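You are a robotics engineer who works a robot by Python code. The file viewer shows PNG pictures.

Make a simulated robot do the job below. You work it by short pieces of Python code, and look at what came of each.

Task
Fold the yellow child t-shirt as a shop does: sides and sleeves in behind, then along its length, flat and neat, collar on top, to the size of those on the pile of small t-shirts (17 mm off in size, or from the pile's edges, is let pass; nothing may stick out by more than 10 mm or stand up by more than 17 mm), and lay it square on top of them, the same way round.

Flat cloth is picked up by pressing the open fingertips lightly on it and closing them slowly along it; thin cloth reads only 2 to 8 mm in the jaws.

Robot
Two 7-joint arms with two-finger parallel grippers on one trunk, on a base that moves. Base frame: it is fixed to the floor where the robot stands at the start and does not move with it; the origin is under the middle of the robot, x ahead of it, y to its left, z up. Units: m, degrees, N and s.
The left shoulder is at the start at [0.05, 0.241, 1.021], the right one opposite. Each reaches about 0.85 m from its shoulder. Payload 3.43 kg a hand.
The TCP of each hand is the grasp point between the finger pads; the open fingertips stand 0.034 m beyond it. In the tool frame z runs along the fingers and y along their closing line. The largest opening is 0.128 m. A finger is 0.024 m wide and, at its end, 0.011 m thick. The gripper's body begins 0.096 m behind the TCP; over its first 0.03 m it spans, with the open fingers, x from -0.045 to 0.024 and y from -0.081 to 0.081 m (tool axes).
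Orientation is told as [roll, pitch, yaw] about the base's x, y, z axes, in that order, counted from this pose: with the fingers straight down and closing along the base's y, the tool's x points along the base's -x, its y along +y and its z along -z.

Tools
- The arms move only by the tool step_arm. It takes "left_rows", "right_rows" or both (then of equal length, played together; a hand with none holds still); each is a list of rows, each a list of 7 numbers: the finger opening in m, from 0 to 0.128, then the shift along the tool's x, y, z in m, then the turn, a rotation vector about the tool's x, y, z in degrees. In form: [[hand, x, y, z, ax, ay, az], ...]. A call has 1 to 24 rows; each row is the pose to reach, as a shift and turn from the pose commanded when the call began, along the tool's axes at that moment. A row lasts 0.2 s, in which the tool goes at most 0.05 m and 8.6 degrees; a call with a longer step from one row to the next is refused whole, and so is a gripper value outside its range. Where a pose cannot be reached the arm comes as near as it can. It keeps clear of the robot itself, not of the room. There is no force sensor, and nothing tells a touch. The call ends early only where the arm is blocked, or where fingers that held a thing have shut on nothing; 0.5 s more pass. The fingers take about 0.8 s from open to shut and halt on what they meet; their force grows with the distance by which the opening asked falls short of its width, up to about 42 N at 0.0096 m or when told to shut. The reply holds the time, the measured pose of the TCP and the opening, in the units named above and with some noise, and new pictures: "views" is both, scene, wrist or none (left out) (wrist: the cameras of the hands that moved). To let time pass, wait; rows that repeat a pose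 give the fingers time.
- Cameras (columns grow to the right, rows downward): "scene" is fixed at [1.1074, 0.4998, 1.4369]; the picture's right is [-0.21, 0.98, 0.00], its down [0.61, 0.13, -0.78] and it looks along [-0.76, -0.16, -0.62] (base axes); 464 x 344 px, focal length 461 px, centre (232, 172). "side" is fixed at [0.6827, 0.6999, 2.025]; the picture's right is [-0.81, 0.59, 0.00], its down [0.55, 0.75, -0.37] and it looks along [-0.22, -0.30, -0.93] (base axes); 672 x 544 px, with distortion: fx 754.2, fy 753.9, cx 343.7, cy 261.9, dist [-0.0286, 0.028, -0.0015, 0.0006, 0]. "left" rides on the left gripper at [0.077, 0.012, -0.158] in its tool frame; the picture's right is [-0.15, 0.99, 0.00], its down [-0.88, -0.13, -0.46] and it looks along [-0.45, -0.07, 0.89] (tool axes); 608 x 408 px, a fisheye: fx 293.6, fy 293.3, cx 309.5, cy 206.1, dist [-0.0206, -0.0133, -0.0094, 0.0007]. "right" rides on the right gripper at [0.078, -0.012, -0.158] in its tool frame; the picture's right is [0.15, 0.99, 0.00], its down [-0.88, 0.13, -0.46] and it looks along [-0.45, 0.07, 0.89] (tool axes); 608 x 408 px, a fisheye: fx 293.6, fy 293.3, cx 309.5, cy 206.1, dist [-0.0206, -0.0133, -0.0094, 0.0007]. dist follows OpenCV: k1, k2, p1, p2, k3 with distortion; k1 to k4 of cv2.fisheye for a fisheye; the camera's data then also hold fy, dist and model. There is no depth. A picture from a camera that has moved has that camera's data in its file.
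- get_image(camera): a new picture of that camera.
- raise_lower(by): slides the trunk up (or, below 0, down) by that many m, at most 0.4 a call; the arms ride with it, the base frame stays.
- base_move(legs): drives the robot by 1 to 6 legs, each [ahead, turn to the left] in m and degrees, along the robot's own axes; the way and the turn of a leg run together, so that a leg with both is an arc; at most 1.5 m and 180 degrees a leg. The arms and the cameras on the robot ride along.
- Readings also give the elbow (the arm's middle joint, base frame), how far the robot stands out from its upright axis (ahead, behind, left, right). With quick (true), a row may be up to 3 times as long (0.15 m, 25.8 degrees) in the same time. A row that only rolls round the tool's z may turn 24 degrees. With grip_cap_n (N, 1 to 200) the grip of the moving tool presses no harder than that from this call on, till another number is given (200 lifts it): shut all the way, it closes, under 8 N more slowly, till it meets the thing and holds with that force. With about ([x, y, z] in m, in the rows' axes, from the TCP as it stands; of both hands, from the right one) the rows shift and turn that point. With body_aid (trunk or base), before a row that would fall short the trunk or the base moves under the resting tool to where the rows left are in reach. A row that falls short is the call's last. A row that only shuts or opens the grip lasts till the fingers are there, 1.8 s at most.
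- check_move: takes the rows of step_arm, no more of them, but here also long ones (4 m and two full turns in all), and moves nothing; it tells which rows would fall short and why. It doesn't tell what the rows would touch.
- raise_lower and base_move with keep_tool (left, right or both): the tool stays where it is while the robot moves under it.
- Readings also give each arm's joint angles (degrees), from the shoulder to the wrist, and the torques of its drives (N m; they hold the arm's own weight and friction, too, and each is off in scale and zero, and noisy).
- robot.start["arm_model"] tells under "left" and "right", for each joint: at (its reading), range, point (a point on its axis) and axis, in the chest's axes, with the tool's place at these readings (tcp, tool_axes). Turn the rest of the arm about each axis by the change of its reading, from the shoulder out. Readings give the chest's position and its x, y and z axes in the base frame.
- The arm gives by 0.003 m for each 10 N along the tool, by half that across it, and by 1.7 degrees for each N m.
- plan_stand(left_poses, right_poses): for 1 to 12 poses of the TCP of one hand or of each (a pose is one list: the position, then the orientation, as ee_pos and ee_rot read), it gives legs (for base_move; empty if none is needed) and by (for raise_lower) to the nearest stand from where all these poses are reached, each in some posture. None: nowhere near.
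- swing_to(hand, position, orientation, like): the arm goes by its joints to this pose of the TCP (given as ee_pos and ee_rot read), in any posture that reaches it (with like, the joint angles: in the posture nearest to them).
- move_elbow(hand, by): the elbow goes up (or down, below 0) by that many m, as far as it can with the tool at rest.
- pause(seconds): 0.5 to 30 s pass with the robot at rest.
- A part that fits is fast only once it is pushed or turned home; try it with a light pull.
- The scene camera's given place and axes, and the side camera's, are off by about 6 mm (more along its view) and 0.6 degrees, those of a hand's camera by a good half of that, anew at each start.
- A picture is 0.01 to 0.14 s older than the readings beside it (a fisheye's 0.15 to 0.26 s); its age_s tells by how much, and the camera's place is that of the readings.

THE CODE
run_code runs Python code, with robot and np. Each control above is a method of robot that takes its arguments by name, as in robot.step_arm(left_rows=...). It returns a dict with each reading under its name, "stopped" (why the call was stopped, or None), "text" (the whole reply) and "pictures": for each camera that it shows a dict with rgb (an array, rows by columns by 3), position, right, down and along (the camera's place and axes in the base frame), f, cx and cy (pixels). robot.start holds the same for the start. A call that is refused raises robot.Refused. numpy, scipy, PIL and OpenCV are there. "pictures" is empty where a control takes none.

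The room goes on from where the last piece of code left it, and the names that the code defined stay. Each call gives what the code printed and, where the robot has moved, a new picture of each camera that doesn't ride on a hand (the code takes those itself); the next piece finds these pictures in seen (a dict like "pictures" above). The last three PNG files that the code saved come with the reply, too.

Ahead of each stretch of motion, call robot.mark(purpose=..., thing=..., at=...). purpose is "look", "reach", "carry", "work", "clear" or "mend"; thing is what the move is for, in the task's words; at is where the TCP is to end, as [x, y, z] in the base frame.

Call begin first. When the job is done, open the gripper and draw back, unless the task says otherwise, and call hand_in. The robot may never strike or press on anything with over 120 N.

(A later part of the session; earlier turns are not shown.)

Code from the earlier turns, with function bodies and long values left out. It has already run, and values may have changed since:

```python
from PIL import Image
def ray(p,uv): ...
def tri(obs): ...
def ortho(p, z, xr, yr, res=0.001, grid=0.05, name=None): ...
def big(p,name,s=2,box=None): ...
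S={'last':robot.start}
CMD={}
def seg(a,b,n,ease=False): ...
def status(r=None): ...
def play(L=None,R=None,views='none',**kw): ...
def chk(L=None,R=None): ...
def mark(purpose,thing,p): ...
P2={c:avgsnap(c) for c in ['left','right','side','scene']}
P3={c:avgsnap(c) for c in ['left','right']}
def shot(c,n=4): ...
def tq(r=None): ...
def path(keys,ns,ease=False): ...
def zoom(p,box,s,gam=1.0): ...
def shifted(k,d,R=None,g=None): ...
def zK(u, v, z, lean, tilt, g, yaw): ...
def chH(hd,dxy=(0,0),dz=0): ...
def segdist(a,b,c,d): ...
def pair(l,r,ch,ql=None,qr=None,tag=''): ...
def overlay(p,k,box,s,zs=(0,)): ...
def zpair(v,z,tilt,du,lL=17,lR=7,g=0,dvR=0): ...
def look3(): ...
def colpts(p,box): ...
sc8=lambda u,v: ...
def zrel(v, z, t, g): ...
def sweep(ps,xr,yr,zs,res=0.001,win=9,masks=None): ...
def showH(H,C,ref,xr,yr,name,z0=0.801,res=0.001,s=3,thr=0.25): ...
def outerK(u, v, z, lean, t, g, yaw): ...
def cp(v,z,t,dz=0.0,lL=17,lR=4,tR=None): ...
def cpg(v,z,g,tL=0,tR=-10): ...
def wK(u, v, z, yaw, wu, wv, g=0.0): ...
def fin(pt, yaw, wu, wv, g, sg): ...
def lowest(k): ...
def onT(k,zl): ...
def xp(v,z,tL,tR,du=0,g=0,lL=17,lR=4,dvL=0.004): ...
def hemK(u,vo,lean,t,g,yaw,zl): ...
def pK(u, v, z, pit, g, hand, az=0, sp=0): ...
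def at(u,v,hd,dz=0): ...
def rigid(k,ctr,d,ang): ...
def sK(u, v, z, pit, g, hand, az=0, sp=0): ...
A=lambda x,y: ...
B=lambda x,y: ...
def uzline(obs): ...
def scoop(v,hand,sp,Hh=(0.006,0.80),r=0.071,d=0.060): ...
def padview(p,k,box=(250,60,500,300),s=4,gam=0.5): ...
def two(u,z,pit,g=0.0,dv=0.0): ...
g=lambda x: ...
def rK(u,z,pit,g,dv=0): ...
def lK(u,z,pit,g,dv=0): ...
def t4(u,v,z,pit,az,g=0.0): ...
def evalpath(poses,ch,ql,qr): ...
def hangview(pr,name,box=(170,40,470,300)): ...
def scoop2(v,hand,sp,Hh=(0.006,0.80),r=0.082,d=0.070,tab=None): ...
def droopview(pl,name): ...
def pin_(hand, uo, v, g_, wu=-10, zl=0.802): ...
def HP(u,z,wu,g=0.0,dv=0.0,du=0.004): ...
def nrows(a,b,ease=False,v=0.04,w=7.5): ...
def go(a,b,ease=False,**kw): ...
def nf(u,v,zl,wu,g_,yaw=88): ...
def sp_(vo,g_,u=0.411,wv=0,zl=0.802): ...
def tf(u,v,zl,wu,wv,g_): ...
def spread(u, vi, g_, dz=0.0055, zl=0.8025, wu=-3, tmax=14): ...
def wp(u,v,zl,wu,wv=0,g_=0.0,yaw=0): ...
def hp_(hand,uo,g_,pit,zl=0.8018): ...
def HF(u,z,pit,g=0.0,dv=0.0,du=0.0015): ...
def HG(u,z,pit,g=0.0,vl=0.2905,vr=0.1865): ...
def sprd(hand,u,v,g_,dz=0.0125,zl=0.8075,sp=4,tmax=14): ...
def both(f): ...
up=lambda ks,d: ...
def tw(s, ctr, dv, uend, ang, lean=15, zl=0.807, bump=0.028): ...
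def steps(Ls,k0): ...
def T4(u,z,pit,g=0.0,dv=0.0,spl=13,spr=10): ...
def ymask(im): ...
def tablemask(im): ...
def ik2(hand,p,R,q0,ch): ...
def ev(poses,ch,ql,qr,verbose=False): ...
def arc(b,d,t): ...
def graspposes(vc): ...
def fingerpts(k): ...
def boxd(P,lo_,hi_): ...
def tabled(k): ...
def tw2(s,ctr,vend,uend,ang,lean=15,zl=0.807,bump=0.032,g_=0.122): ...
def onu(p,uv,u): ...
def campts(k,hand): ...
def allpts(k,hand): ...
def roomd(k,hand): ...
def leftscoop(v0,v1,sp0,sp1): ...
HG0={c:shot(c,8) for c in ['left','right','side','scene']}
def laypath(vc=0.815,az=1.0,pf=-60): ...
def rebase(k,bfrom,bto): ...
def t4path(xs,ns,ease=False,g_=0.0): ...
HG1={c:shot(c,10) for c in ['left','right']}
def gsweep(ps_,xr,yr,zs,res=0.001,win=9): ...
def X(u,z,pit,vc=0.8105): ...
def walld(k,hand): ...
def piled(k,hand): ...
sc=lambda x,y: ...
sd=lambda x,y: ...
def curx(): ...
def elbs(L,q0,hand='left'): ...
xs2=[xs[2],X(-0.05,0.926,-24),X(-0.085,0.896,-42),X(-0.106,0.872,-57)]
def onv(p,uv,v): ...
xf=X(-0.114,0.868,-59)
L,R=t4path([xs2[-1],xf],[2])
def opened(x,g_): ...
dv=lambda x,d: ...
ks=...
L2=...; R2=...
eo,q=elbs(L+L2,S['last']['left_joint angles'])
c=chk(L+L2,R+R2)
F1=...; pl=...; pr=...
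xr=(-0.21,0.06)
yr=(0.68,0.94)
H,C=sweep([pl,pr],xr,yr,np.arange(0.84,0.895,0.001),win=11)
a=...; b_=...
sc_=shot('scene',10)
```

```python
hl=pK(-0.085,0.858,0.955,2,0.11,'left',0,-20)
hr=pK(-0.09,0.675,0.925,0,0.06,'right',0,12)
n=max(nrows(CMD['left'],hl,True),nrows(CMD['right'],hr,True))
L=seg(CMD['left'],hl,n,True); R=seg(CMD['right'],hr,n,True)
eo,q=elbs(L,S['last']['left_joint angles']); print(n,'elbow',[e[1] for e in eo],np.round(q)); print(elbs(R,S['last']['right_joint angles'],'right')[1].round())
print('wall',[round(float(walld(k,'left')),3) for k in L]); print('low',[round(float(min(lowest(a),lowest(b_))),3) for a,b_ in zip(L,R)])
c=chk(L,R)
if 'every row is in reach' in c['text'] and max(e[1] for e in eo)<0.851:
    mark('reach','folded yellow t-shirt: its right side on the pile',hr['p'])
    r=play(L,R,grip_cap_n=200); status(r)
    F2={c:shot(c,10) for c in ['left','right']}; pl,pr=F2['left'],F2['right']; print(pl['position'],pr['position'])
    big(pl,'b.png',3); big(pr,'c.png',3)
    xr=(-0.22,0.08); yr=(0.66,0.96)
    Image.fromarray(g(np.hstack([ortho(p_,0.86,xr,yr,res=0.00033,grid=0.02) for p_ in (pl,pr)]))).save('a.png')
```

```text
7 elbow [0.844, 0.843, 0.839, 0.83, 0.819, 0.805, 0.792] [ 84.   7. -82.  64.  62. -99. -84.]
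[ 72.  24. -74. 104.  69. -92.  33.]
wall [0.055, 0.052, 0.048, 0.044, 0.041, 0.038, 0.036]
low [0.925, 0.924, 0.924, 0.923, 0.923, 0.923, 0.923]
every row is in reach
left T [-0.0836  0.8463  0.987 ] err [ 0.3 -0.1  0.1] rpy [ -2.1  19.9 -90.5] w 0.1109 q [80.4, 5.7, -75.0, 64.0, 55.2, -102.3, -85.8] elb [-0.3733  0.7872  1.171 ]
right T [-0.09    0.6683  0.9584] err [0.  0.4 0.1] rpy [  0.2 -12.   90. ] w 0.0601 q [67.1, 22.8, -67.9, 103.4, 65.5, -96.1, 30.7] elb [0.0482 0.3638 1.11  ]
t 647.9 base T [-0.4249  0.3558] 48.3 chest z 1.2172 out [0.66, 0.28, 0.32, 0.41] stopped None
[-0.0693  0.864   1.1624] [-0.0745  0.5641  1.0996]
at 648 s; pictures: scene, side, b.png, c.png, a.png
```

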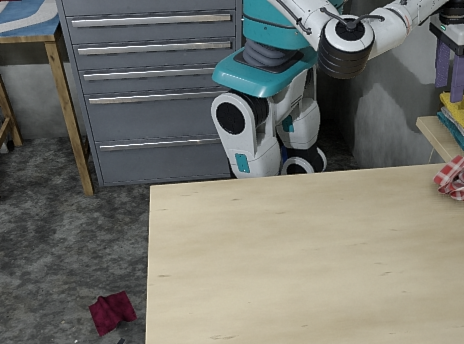

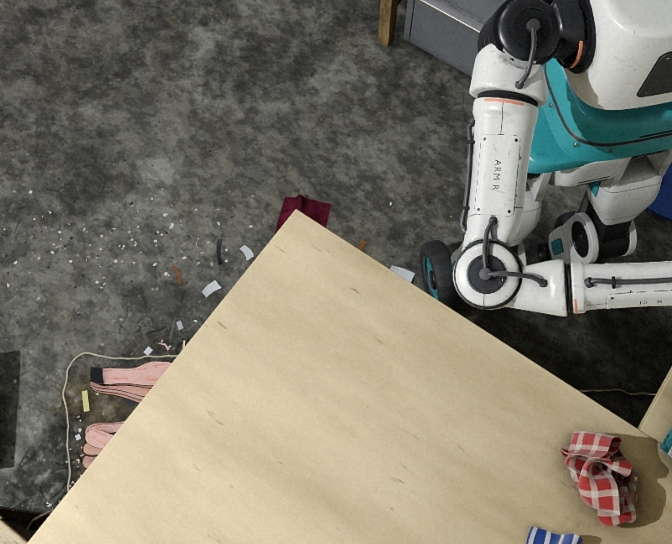

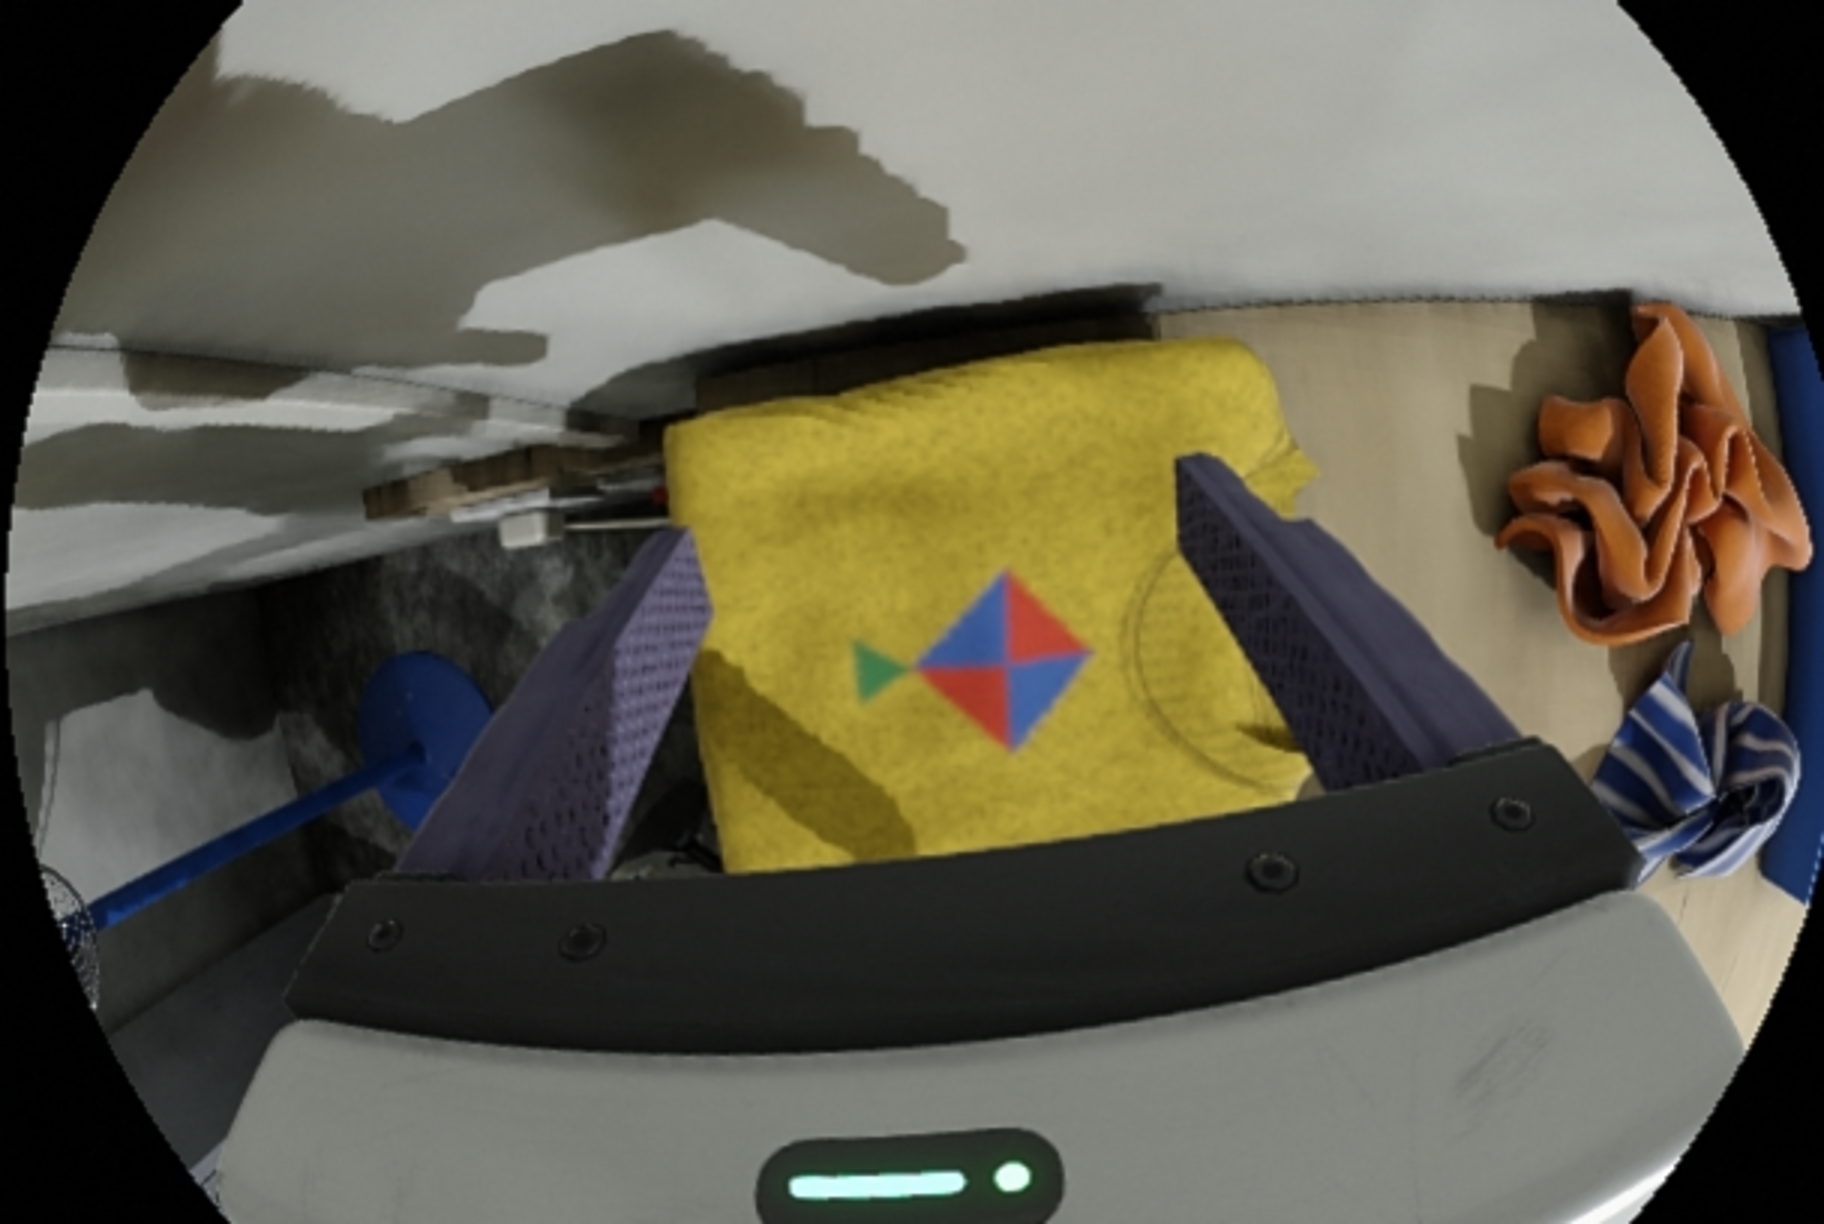

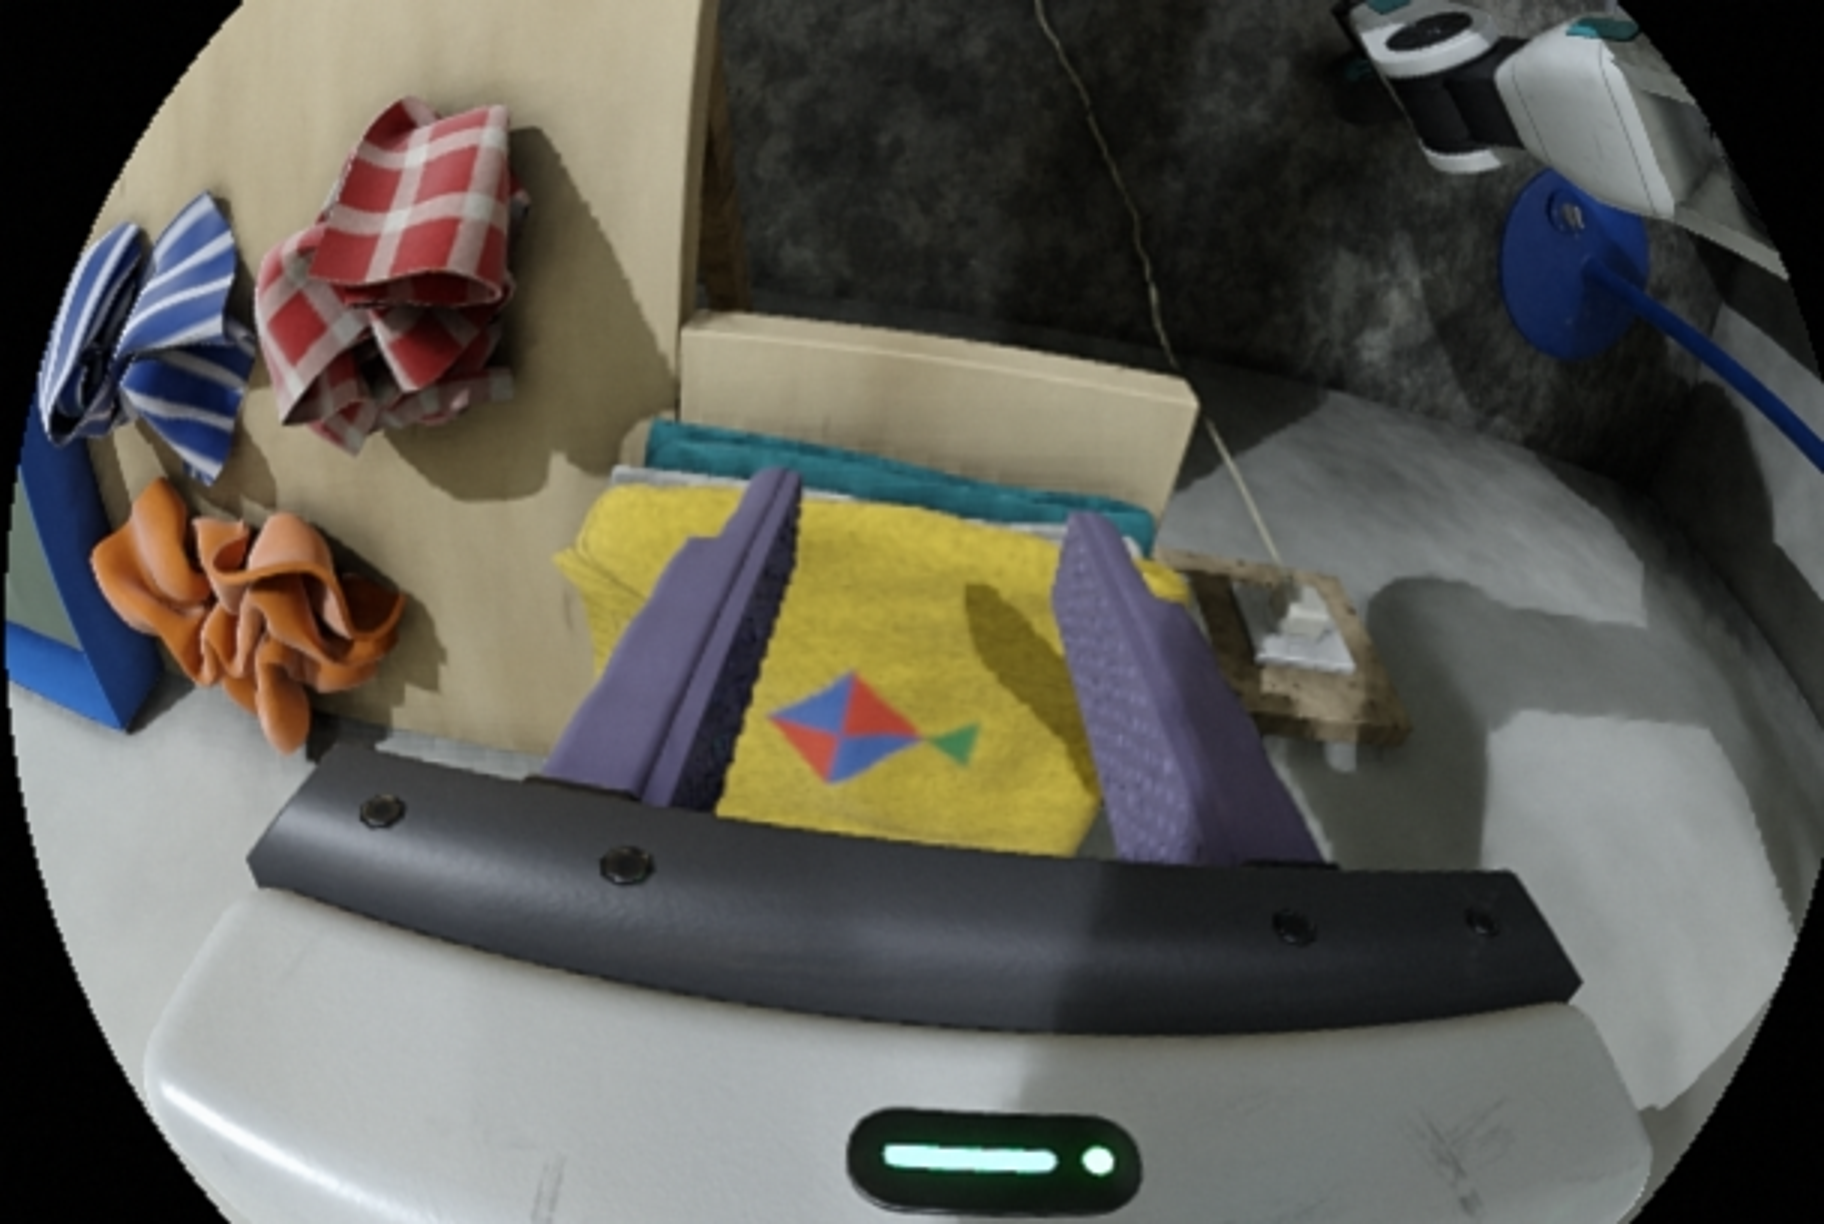

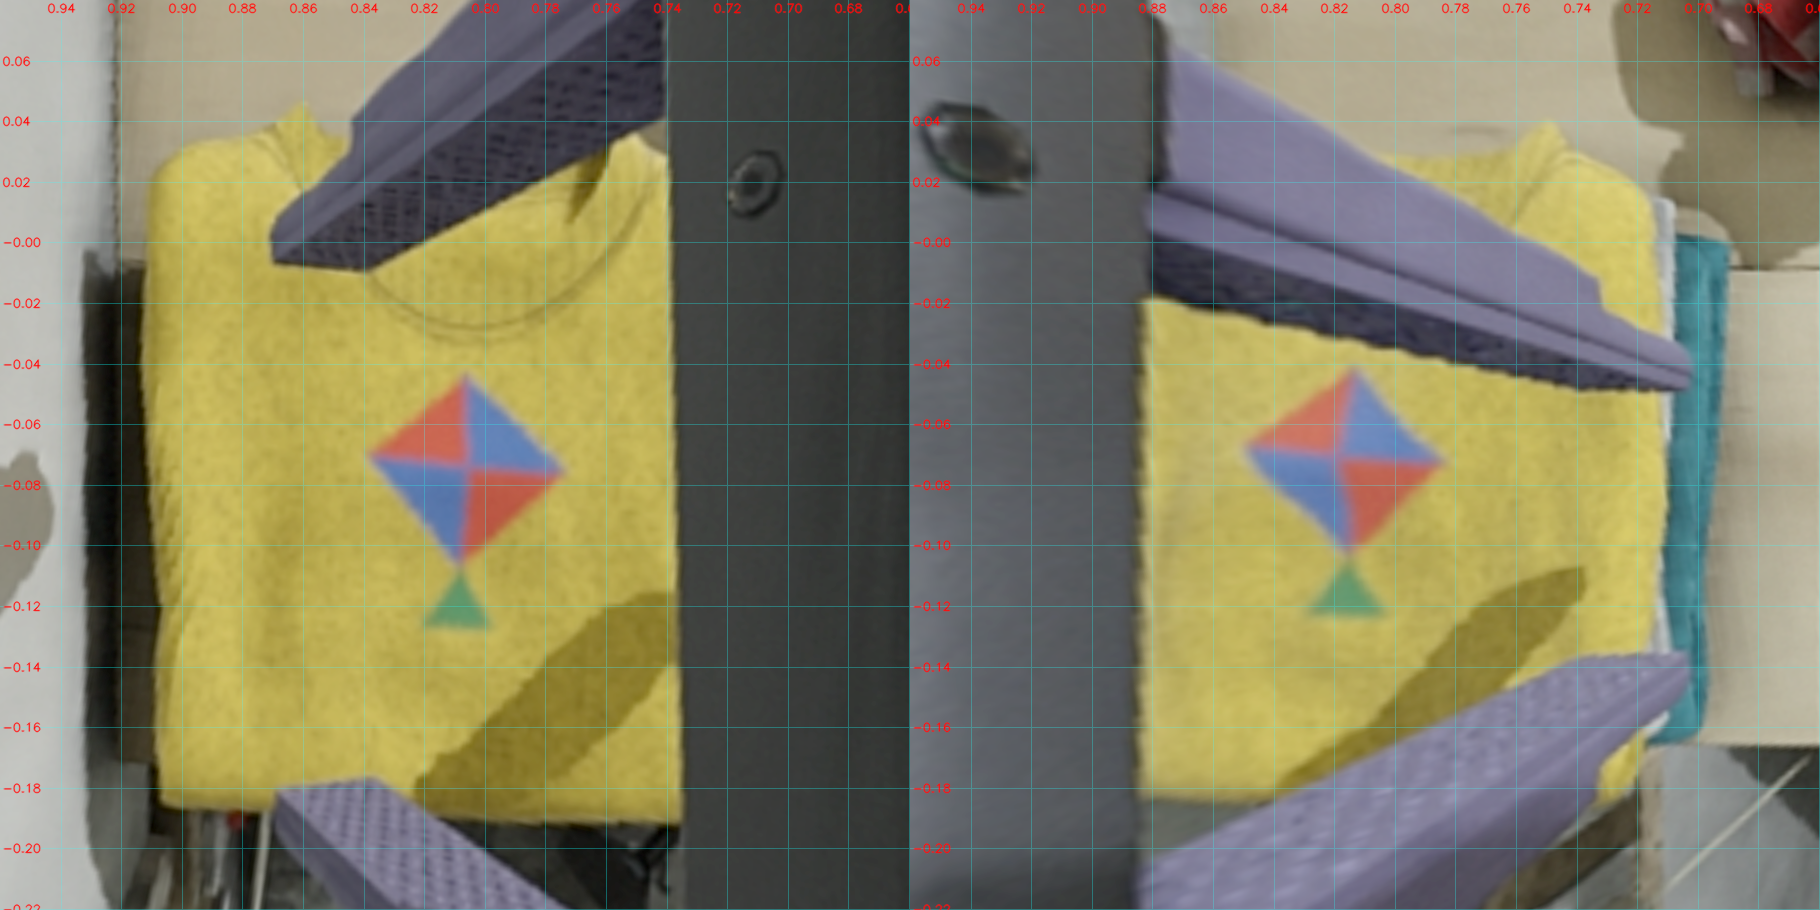

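```python
xr=(-0.21,0.06); yr=(0.68,0.94)
H,C=sweep([F1['left'],F2['left'],F2['right'],F1['right']],xr,yr,np.arange(0.835,0.895,0.001),win=11); showH(H,C,F2['left'],xr,yr,'a.png',z0=0.843,thr=0.15,s=3)
print([k for k in P2],[k for k in P3])
a=ortho(P3['side'],0.804,(0.15,0.40),(0.0,0.30),res=0.0003,grid=0) if 'side' in P3 else None
if a is not None: Image.fromarray(a).save('b.png')
# the pile alone, as seen earlier, drawn over the present view
a=ortho(HG0['left'],0.835,(-0.22,0.08),(0.66,0.96),res=0.00033,grid=0.02); b=ortho(HG1['left'],0.838,(-0.22,0.08),(0.66,0.96),res=0.00033,grid=0.02)
Image.fromarray(g(np.hstack([a,b]))).save('c.png')
```

```text
['left', 'right', 'side', 'scene'] ['left', 'right']
at 648 s; pictures: a.png, c.png
```

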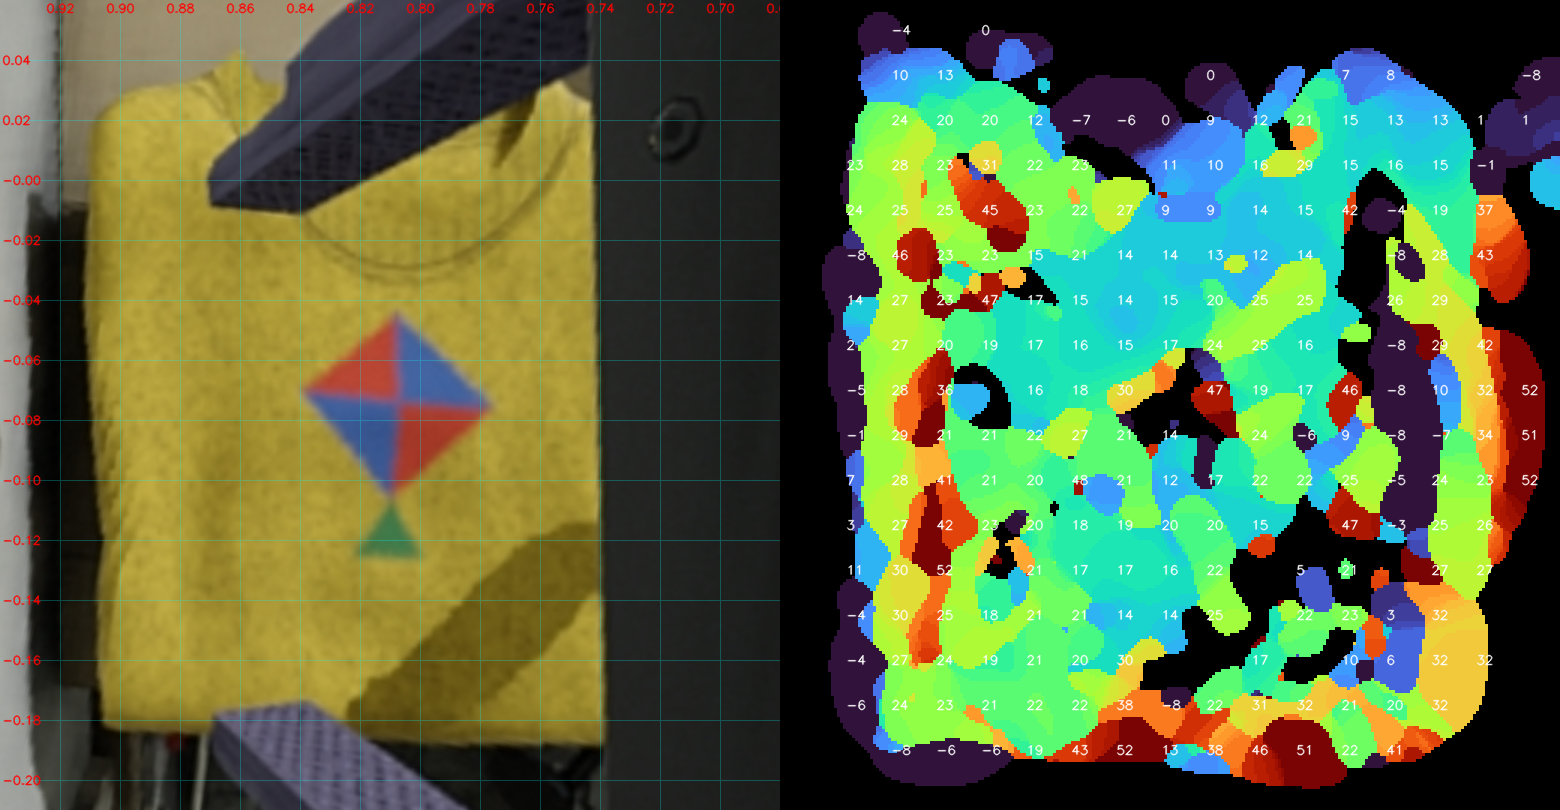

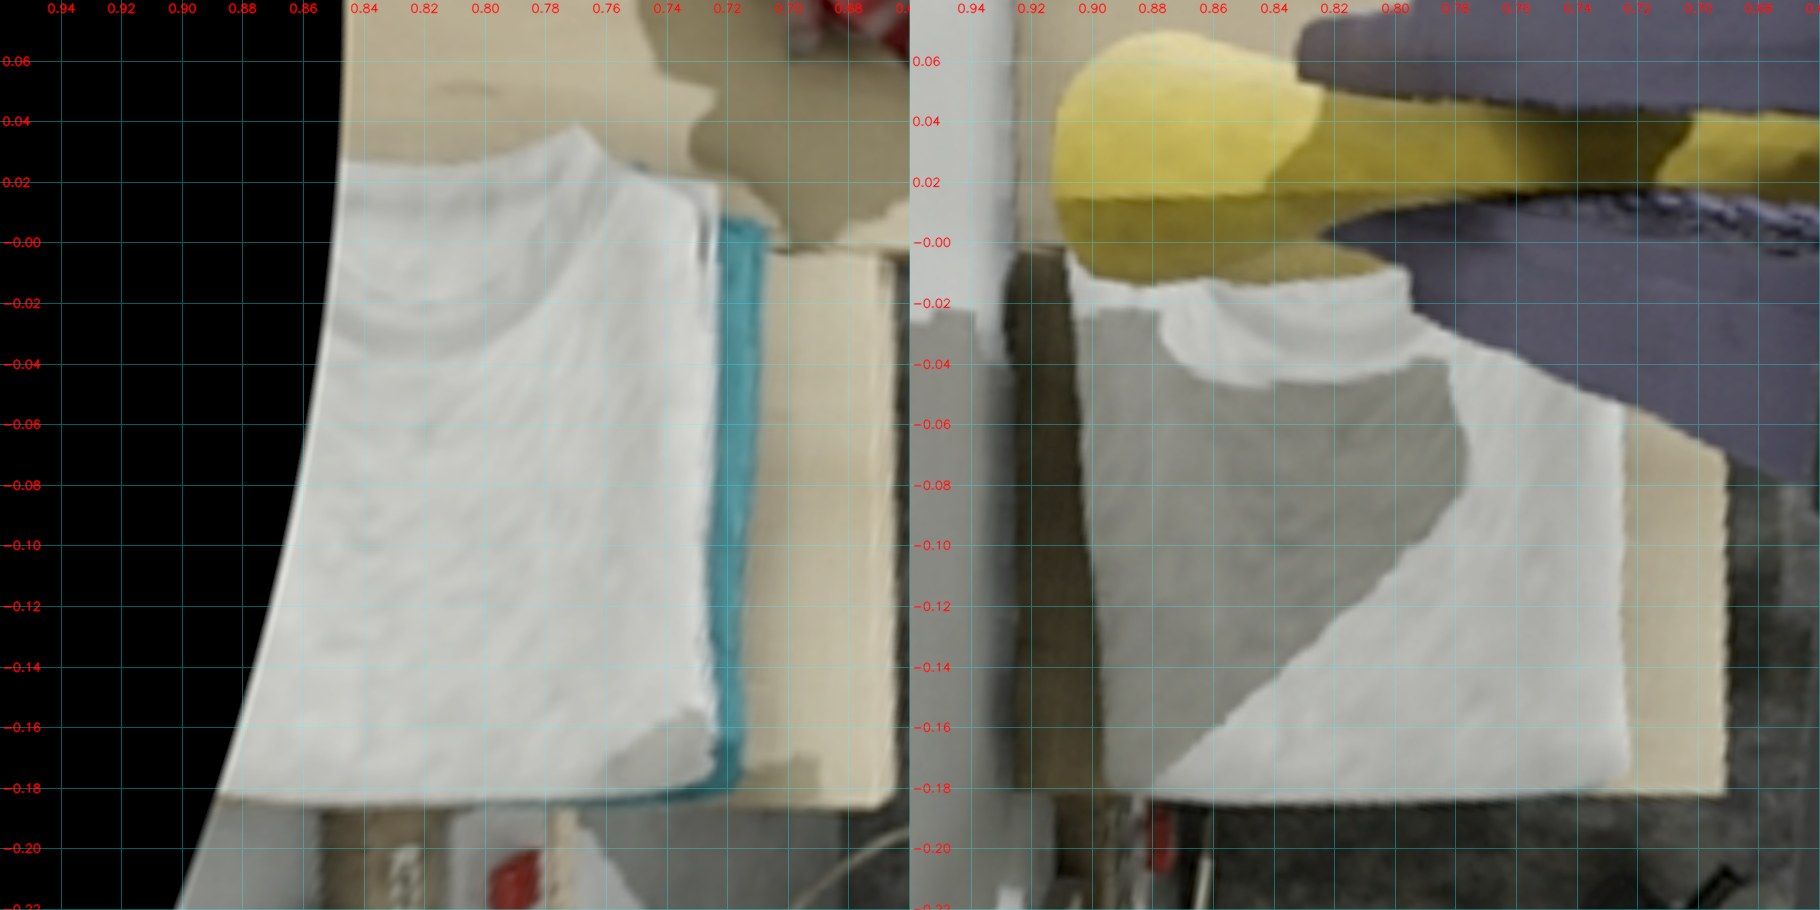

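```python
a=ortho(P2['side'],0.804,(0.05,0.45),(0.0,0.40),res=0.0004,grid=0.02); b=ortho(F2['left'],0.864,(-0.28,0.12),(0.61,1.01),res=0.0004,grid=0.02)
Image.fromarray(np.hstack([a,b])).resize((1900,950)).save('a.png')
```

```text
at 648 s; pictures: a.png
```

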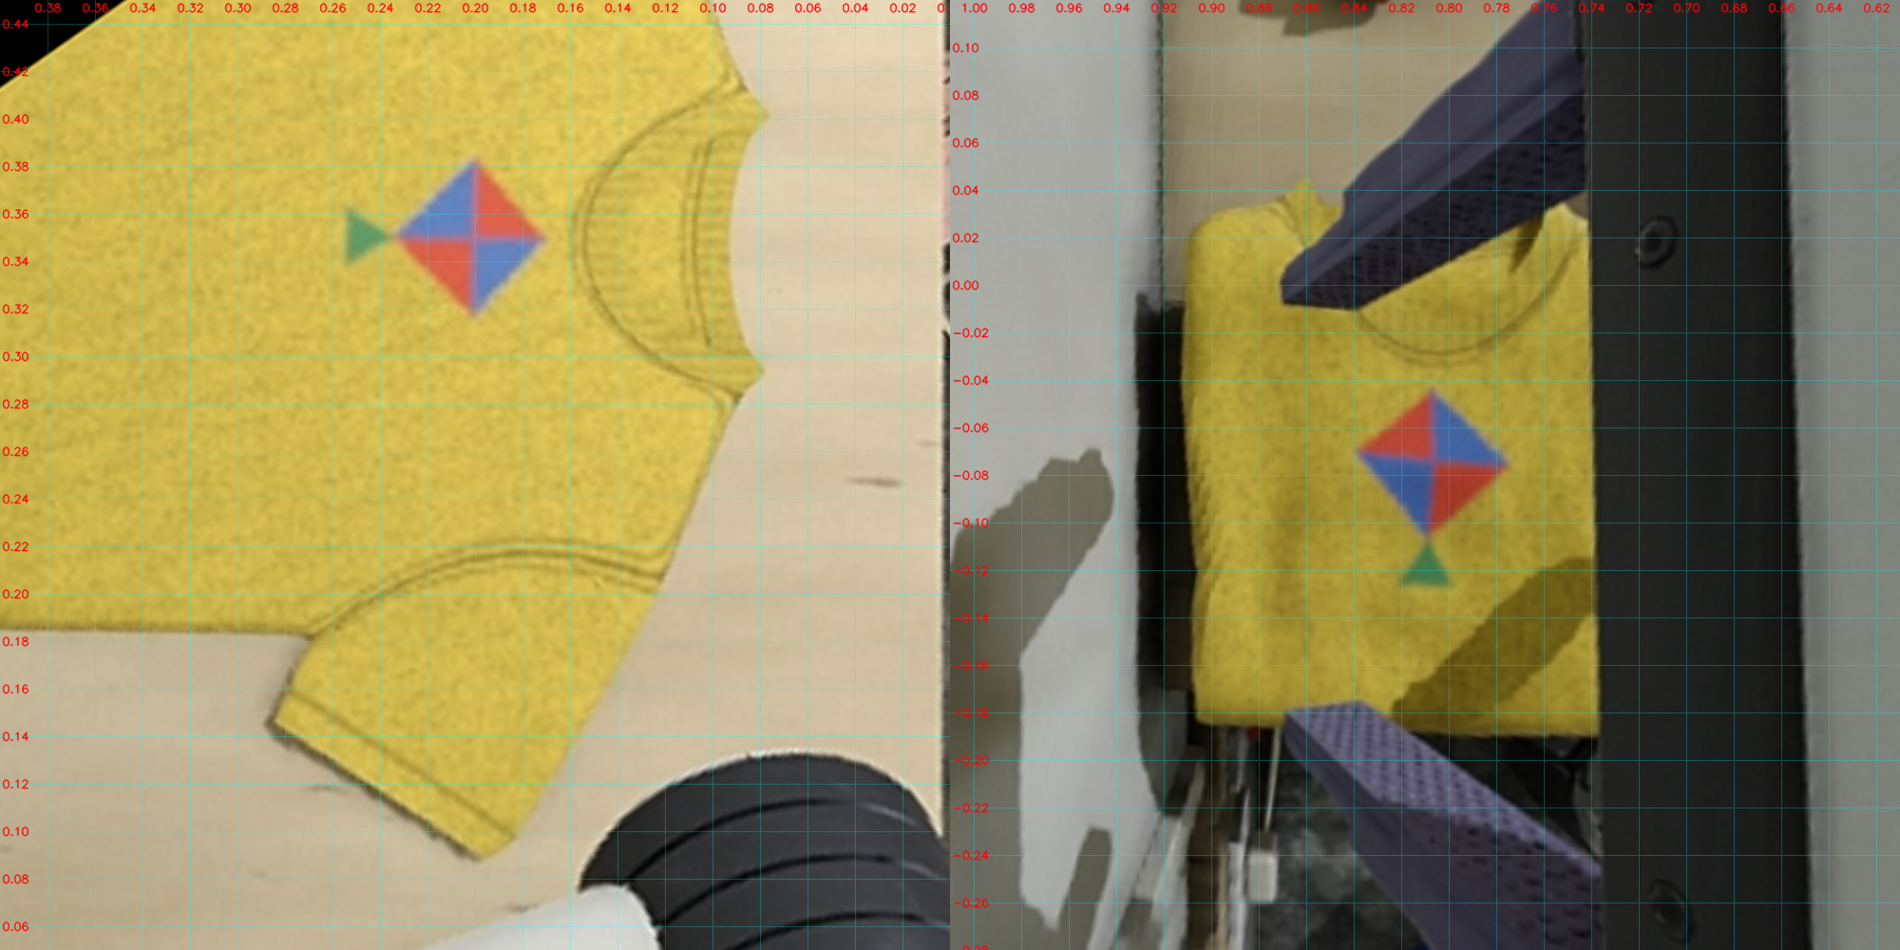

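```python
pL=onT(pK(-0.076,0.876,0.86,2.5,0.11,'left',0,-22),0.8525)
pR=onT(pK(-0.086,0.757,0.86,2.0,0.11,'right',0,30),0.8525)
upk=lambda k,d:shifted(k,[0,0,d])
L,R=path([(upk(pL,0.04),upk(pR,0.04)),(pL,pR)],[5,4],True)
eo,q=elbs(L,S['last']['left_joint angles']); print('elbow',max(e[1] for e in eo),np.round(q))
print('wall',min(walld(k,'left') for k in L),'gap',min(np.linalg.norm(allpts(a,'left')[:,None]-allpts(b_,'right')[None],axis=2).min() for a,b_ in zip(L,R)),steps(R,CMD['right']))
c=chk(L,R); tq()
if 'every row is in reach' in c['text']:
    mark('work','folded yellow t-shirt: square it on the pile',(pL['p']+pR['p'])/2)
    r=play(L,R,grip_cap_n=200); status(r); tq()
    F3={c:shot(c,6) for c in ['left','right']}; pl,pr=F3['left'],F3['right']; print(pl['position'],pr['position'])
    big(pl,'b.png',3); big(pr,'c.png',3)
    xr=(-0.22,0.08); yr=(0.66,0.96)
    Image.fromarray(g(np.hstack([ortho(p_,0.858,xr,yr,res=0.00033,grid=0.02) for p_ in (pl,pr)]))).save('a.png')
```

```text
elbow 0.789 [ 75.   3. -85.  54.  54. -89. -86.]
wall 0.02504254370848291 gap 0.03923397113053813 (np.float64(0.019722223696311915), np.float64(4.609113373669356))
every row is in reach
tq [16.32, 0.77, 5.29, 2.6, -0.44, 0.21, 0.08] [12.99, -0.5, 5.63, 1.49, -0.16, 0.28, 0.03]
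left T [-0.0742  0.8631  0.8914] err [ 0.4 -0.1  0. ] rpy [ -2.3  22.2 -90.5] w 0.1079 q [72.9, 2.2, -79.7, 53.9, 48.5, -90.8, -87.2] elb [-0.3652  0.7676  1.129 ]
right T [-0.0853  0.7404  0.8906] err [-0.3  0.4  0.4] rpy [  2.3 -29.9  88.8] w 0.1096 q [56.1, 22.8, -69.6, 97.3, 48.7, -70.8, 26.2] elb [0.0301 0.3446 1.059 ]
t 650.3 base T [-0.4249  0.3558] 48.3 chest z 1.2173 out [0.67, 0.28, 0.3, 0.41] stopped None
tq [16.02, 0.35, 4.83, 2.76, -0.31, 0.03, 0.07] [12.3, -0.34, 5.61, 2.45, -0.04, 0.42, 0.09]
[-0.0593  0.8739  1.0673] [-0.067   0.5979  0.992 ]
at 650 s; pictures: scene, side, b.png, c.png, a.png
```

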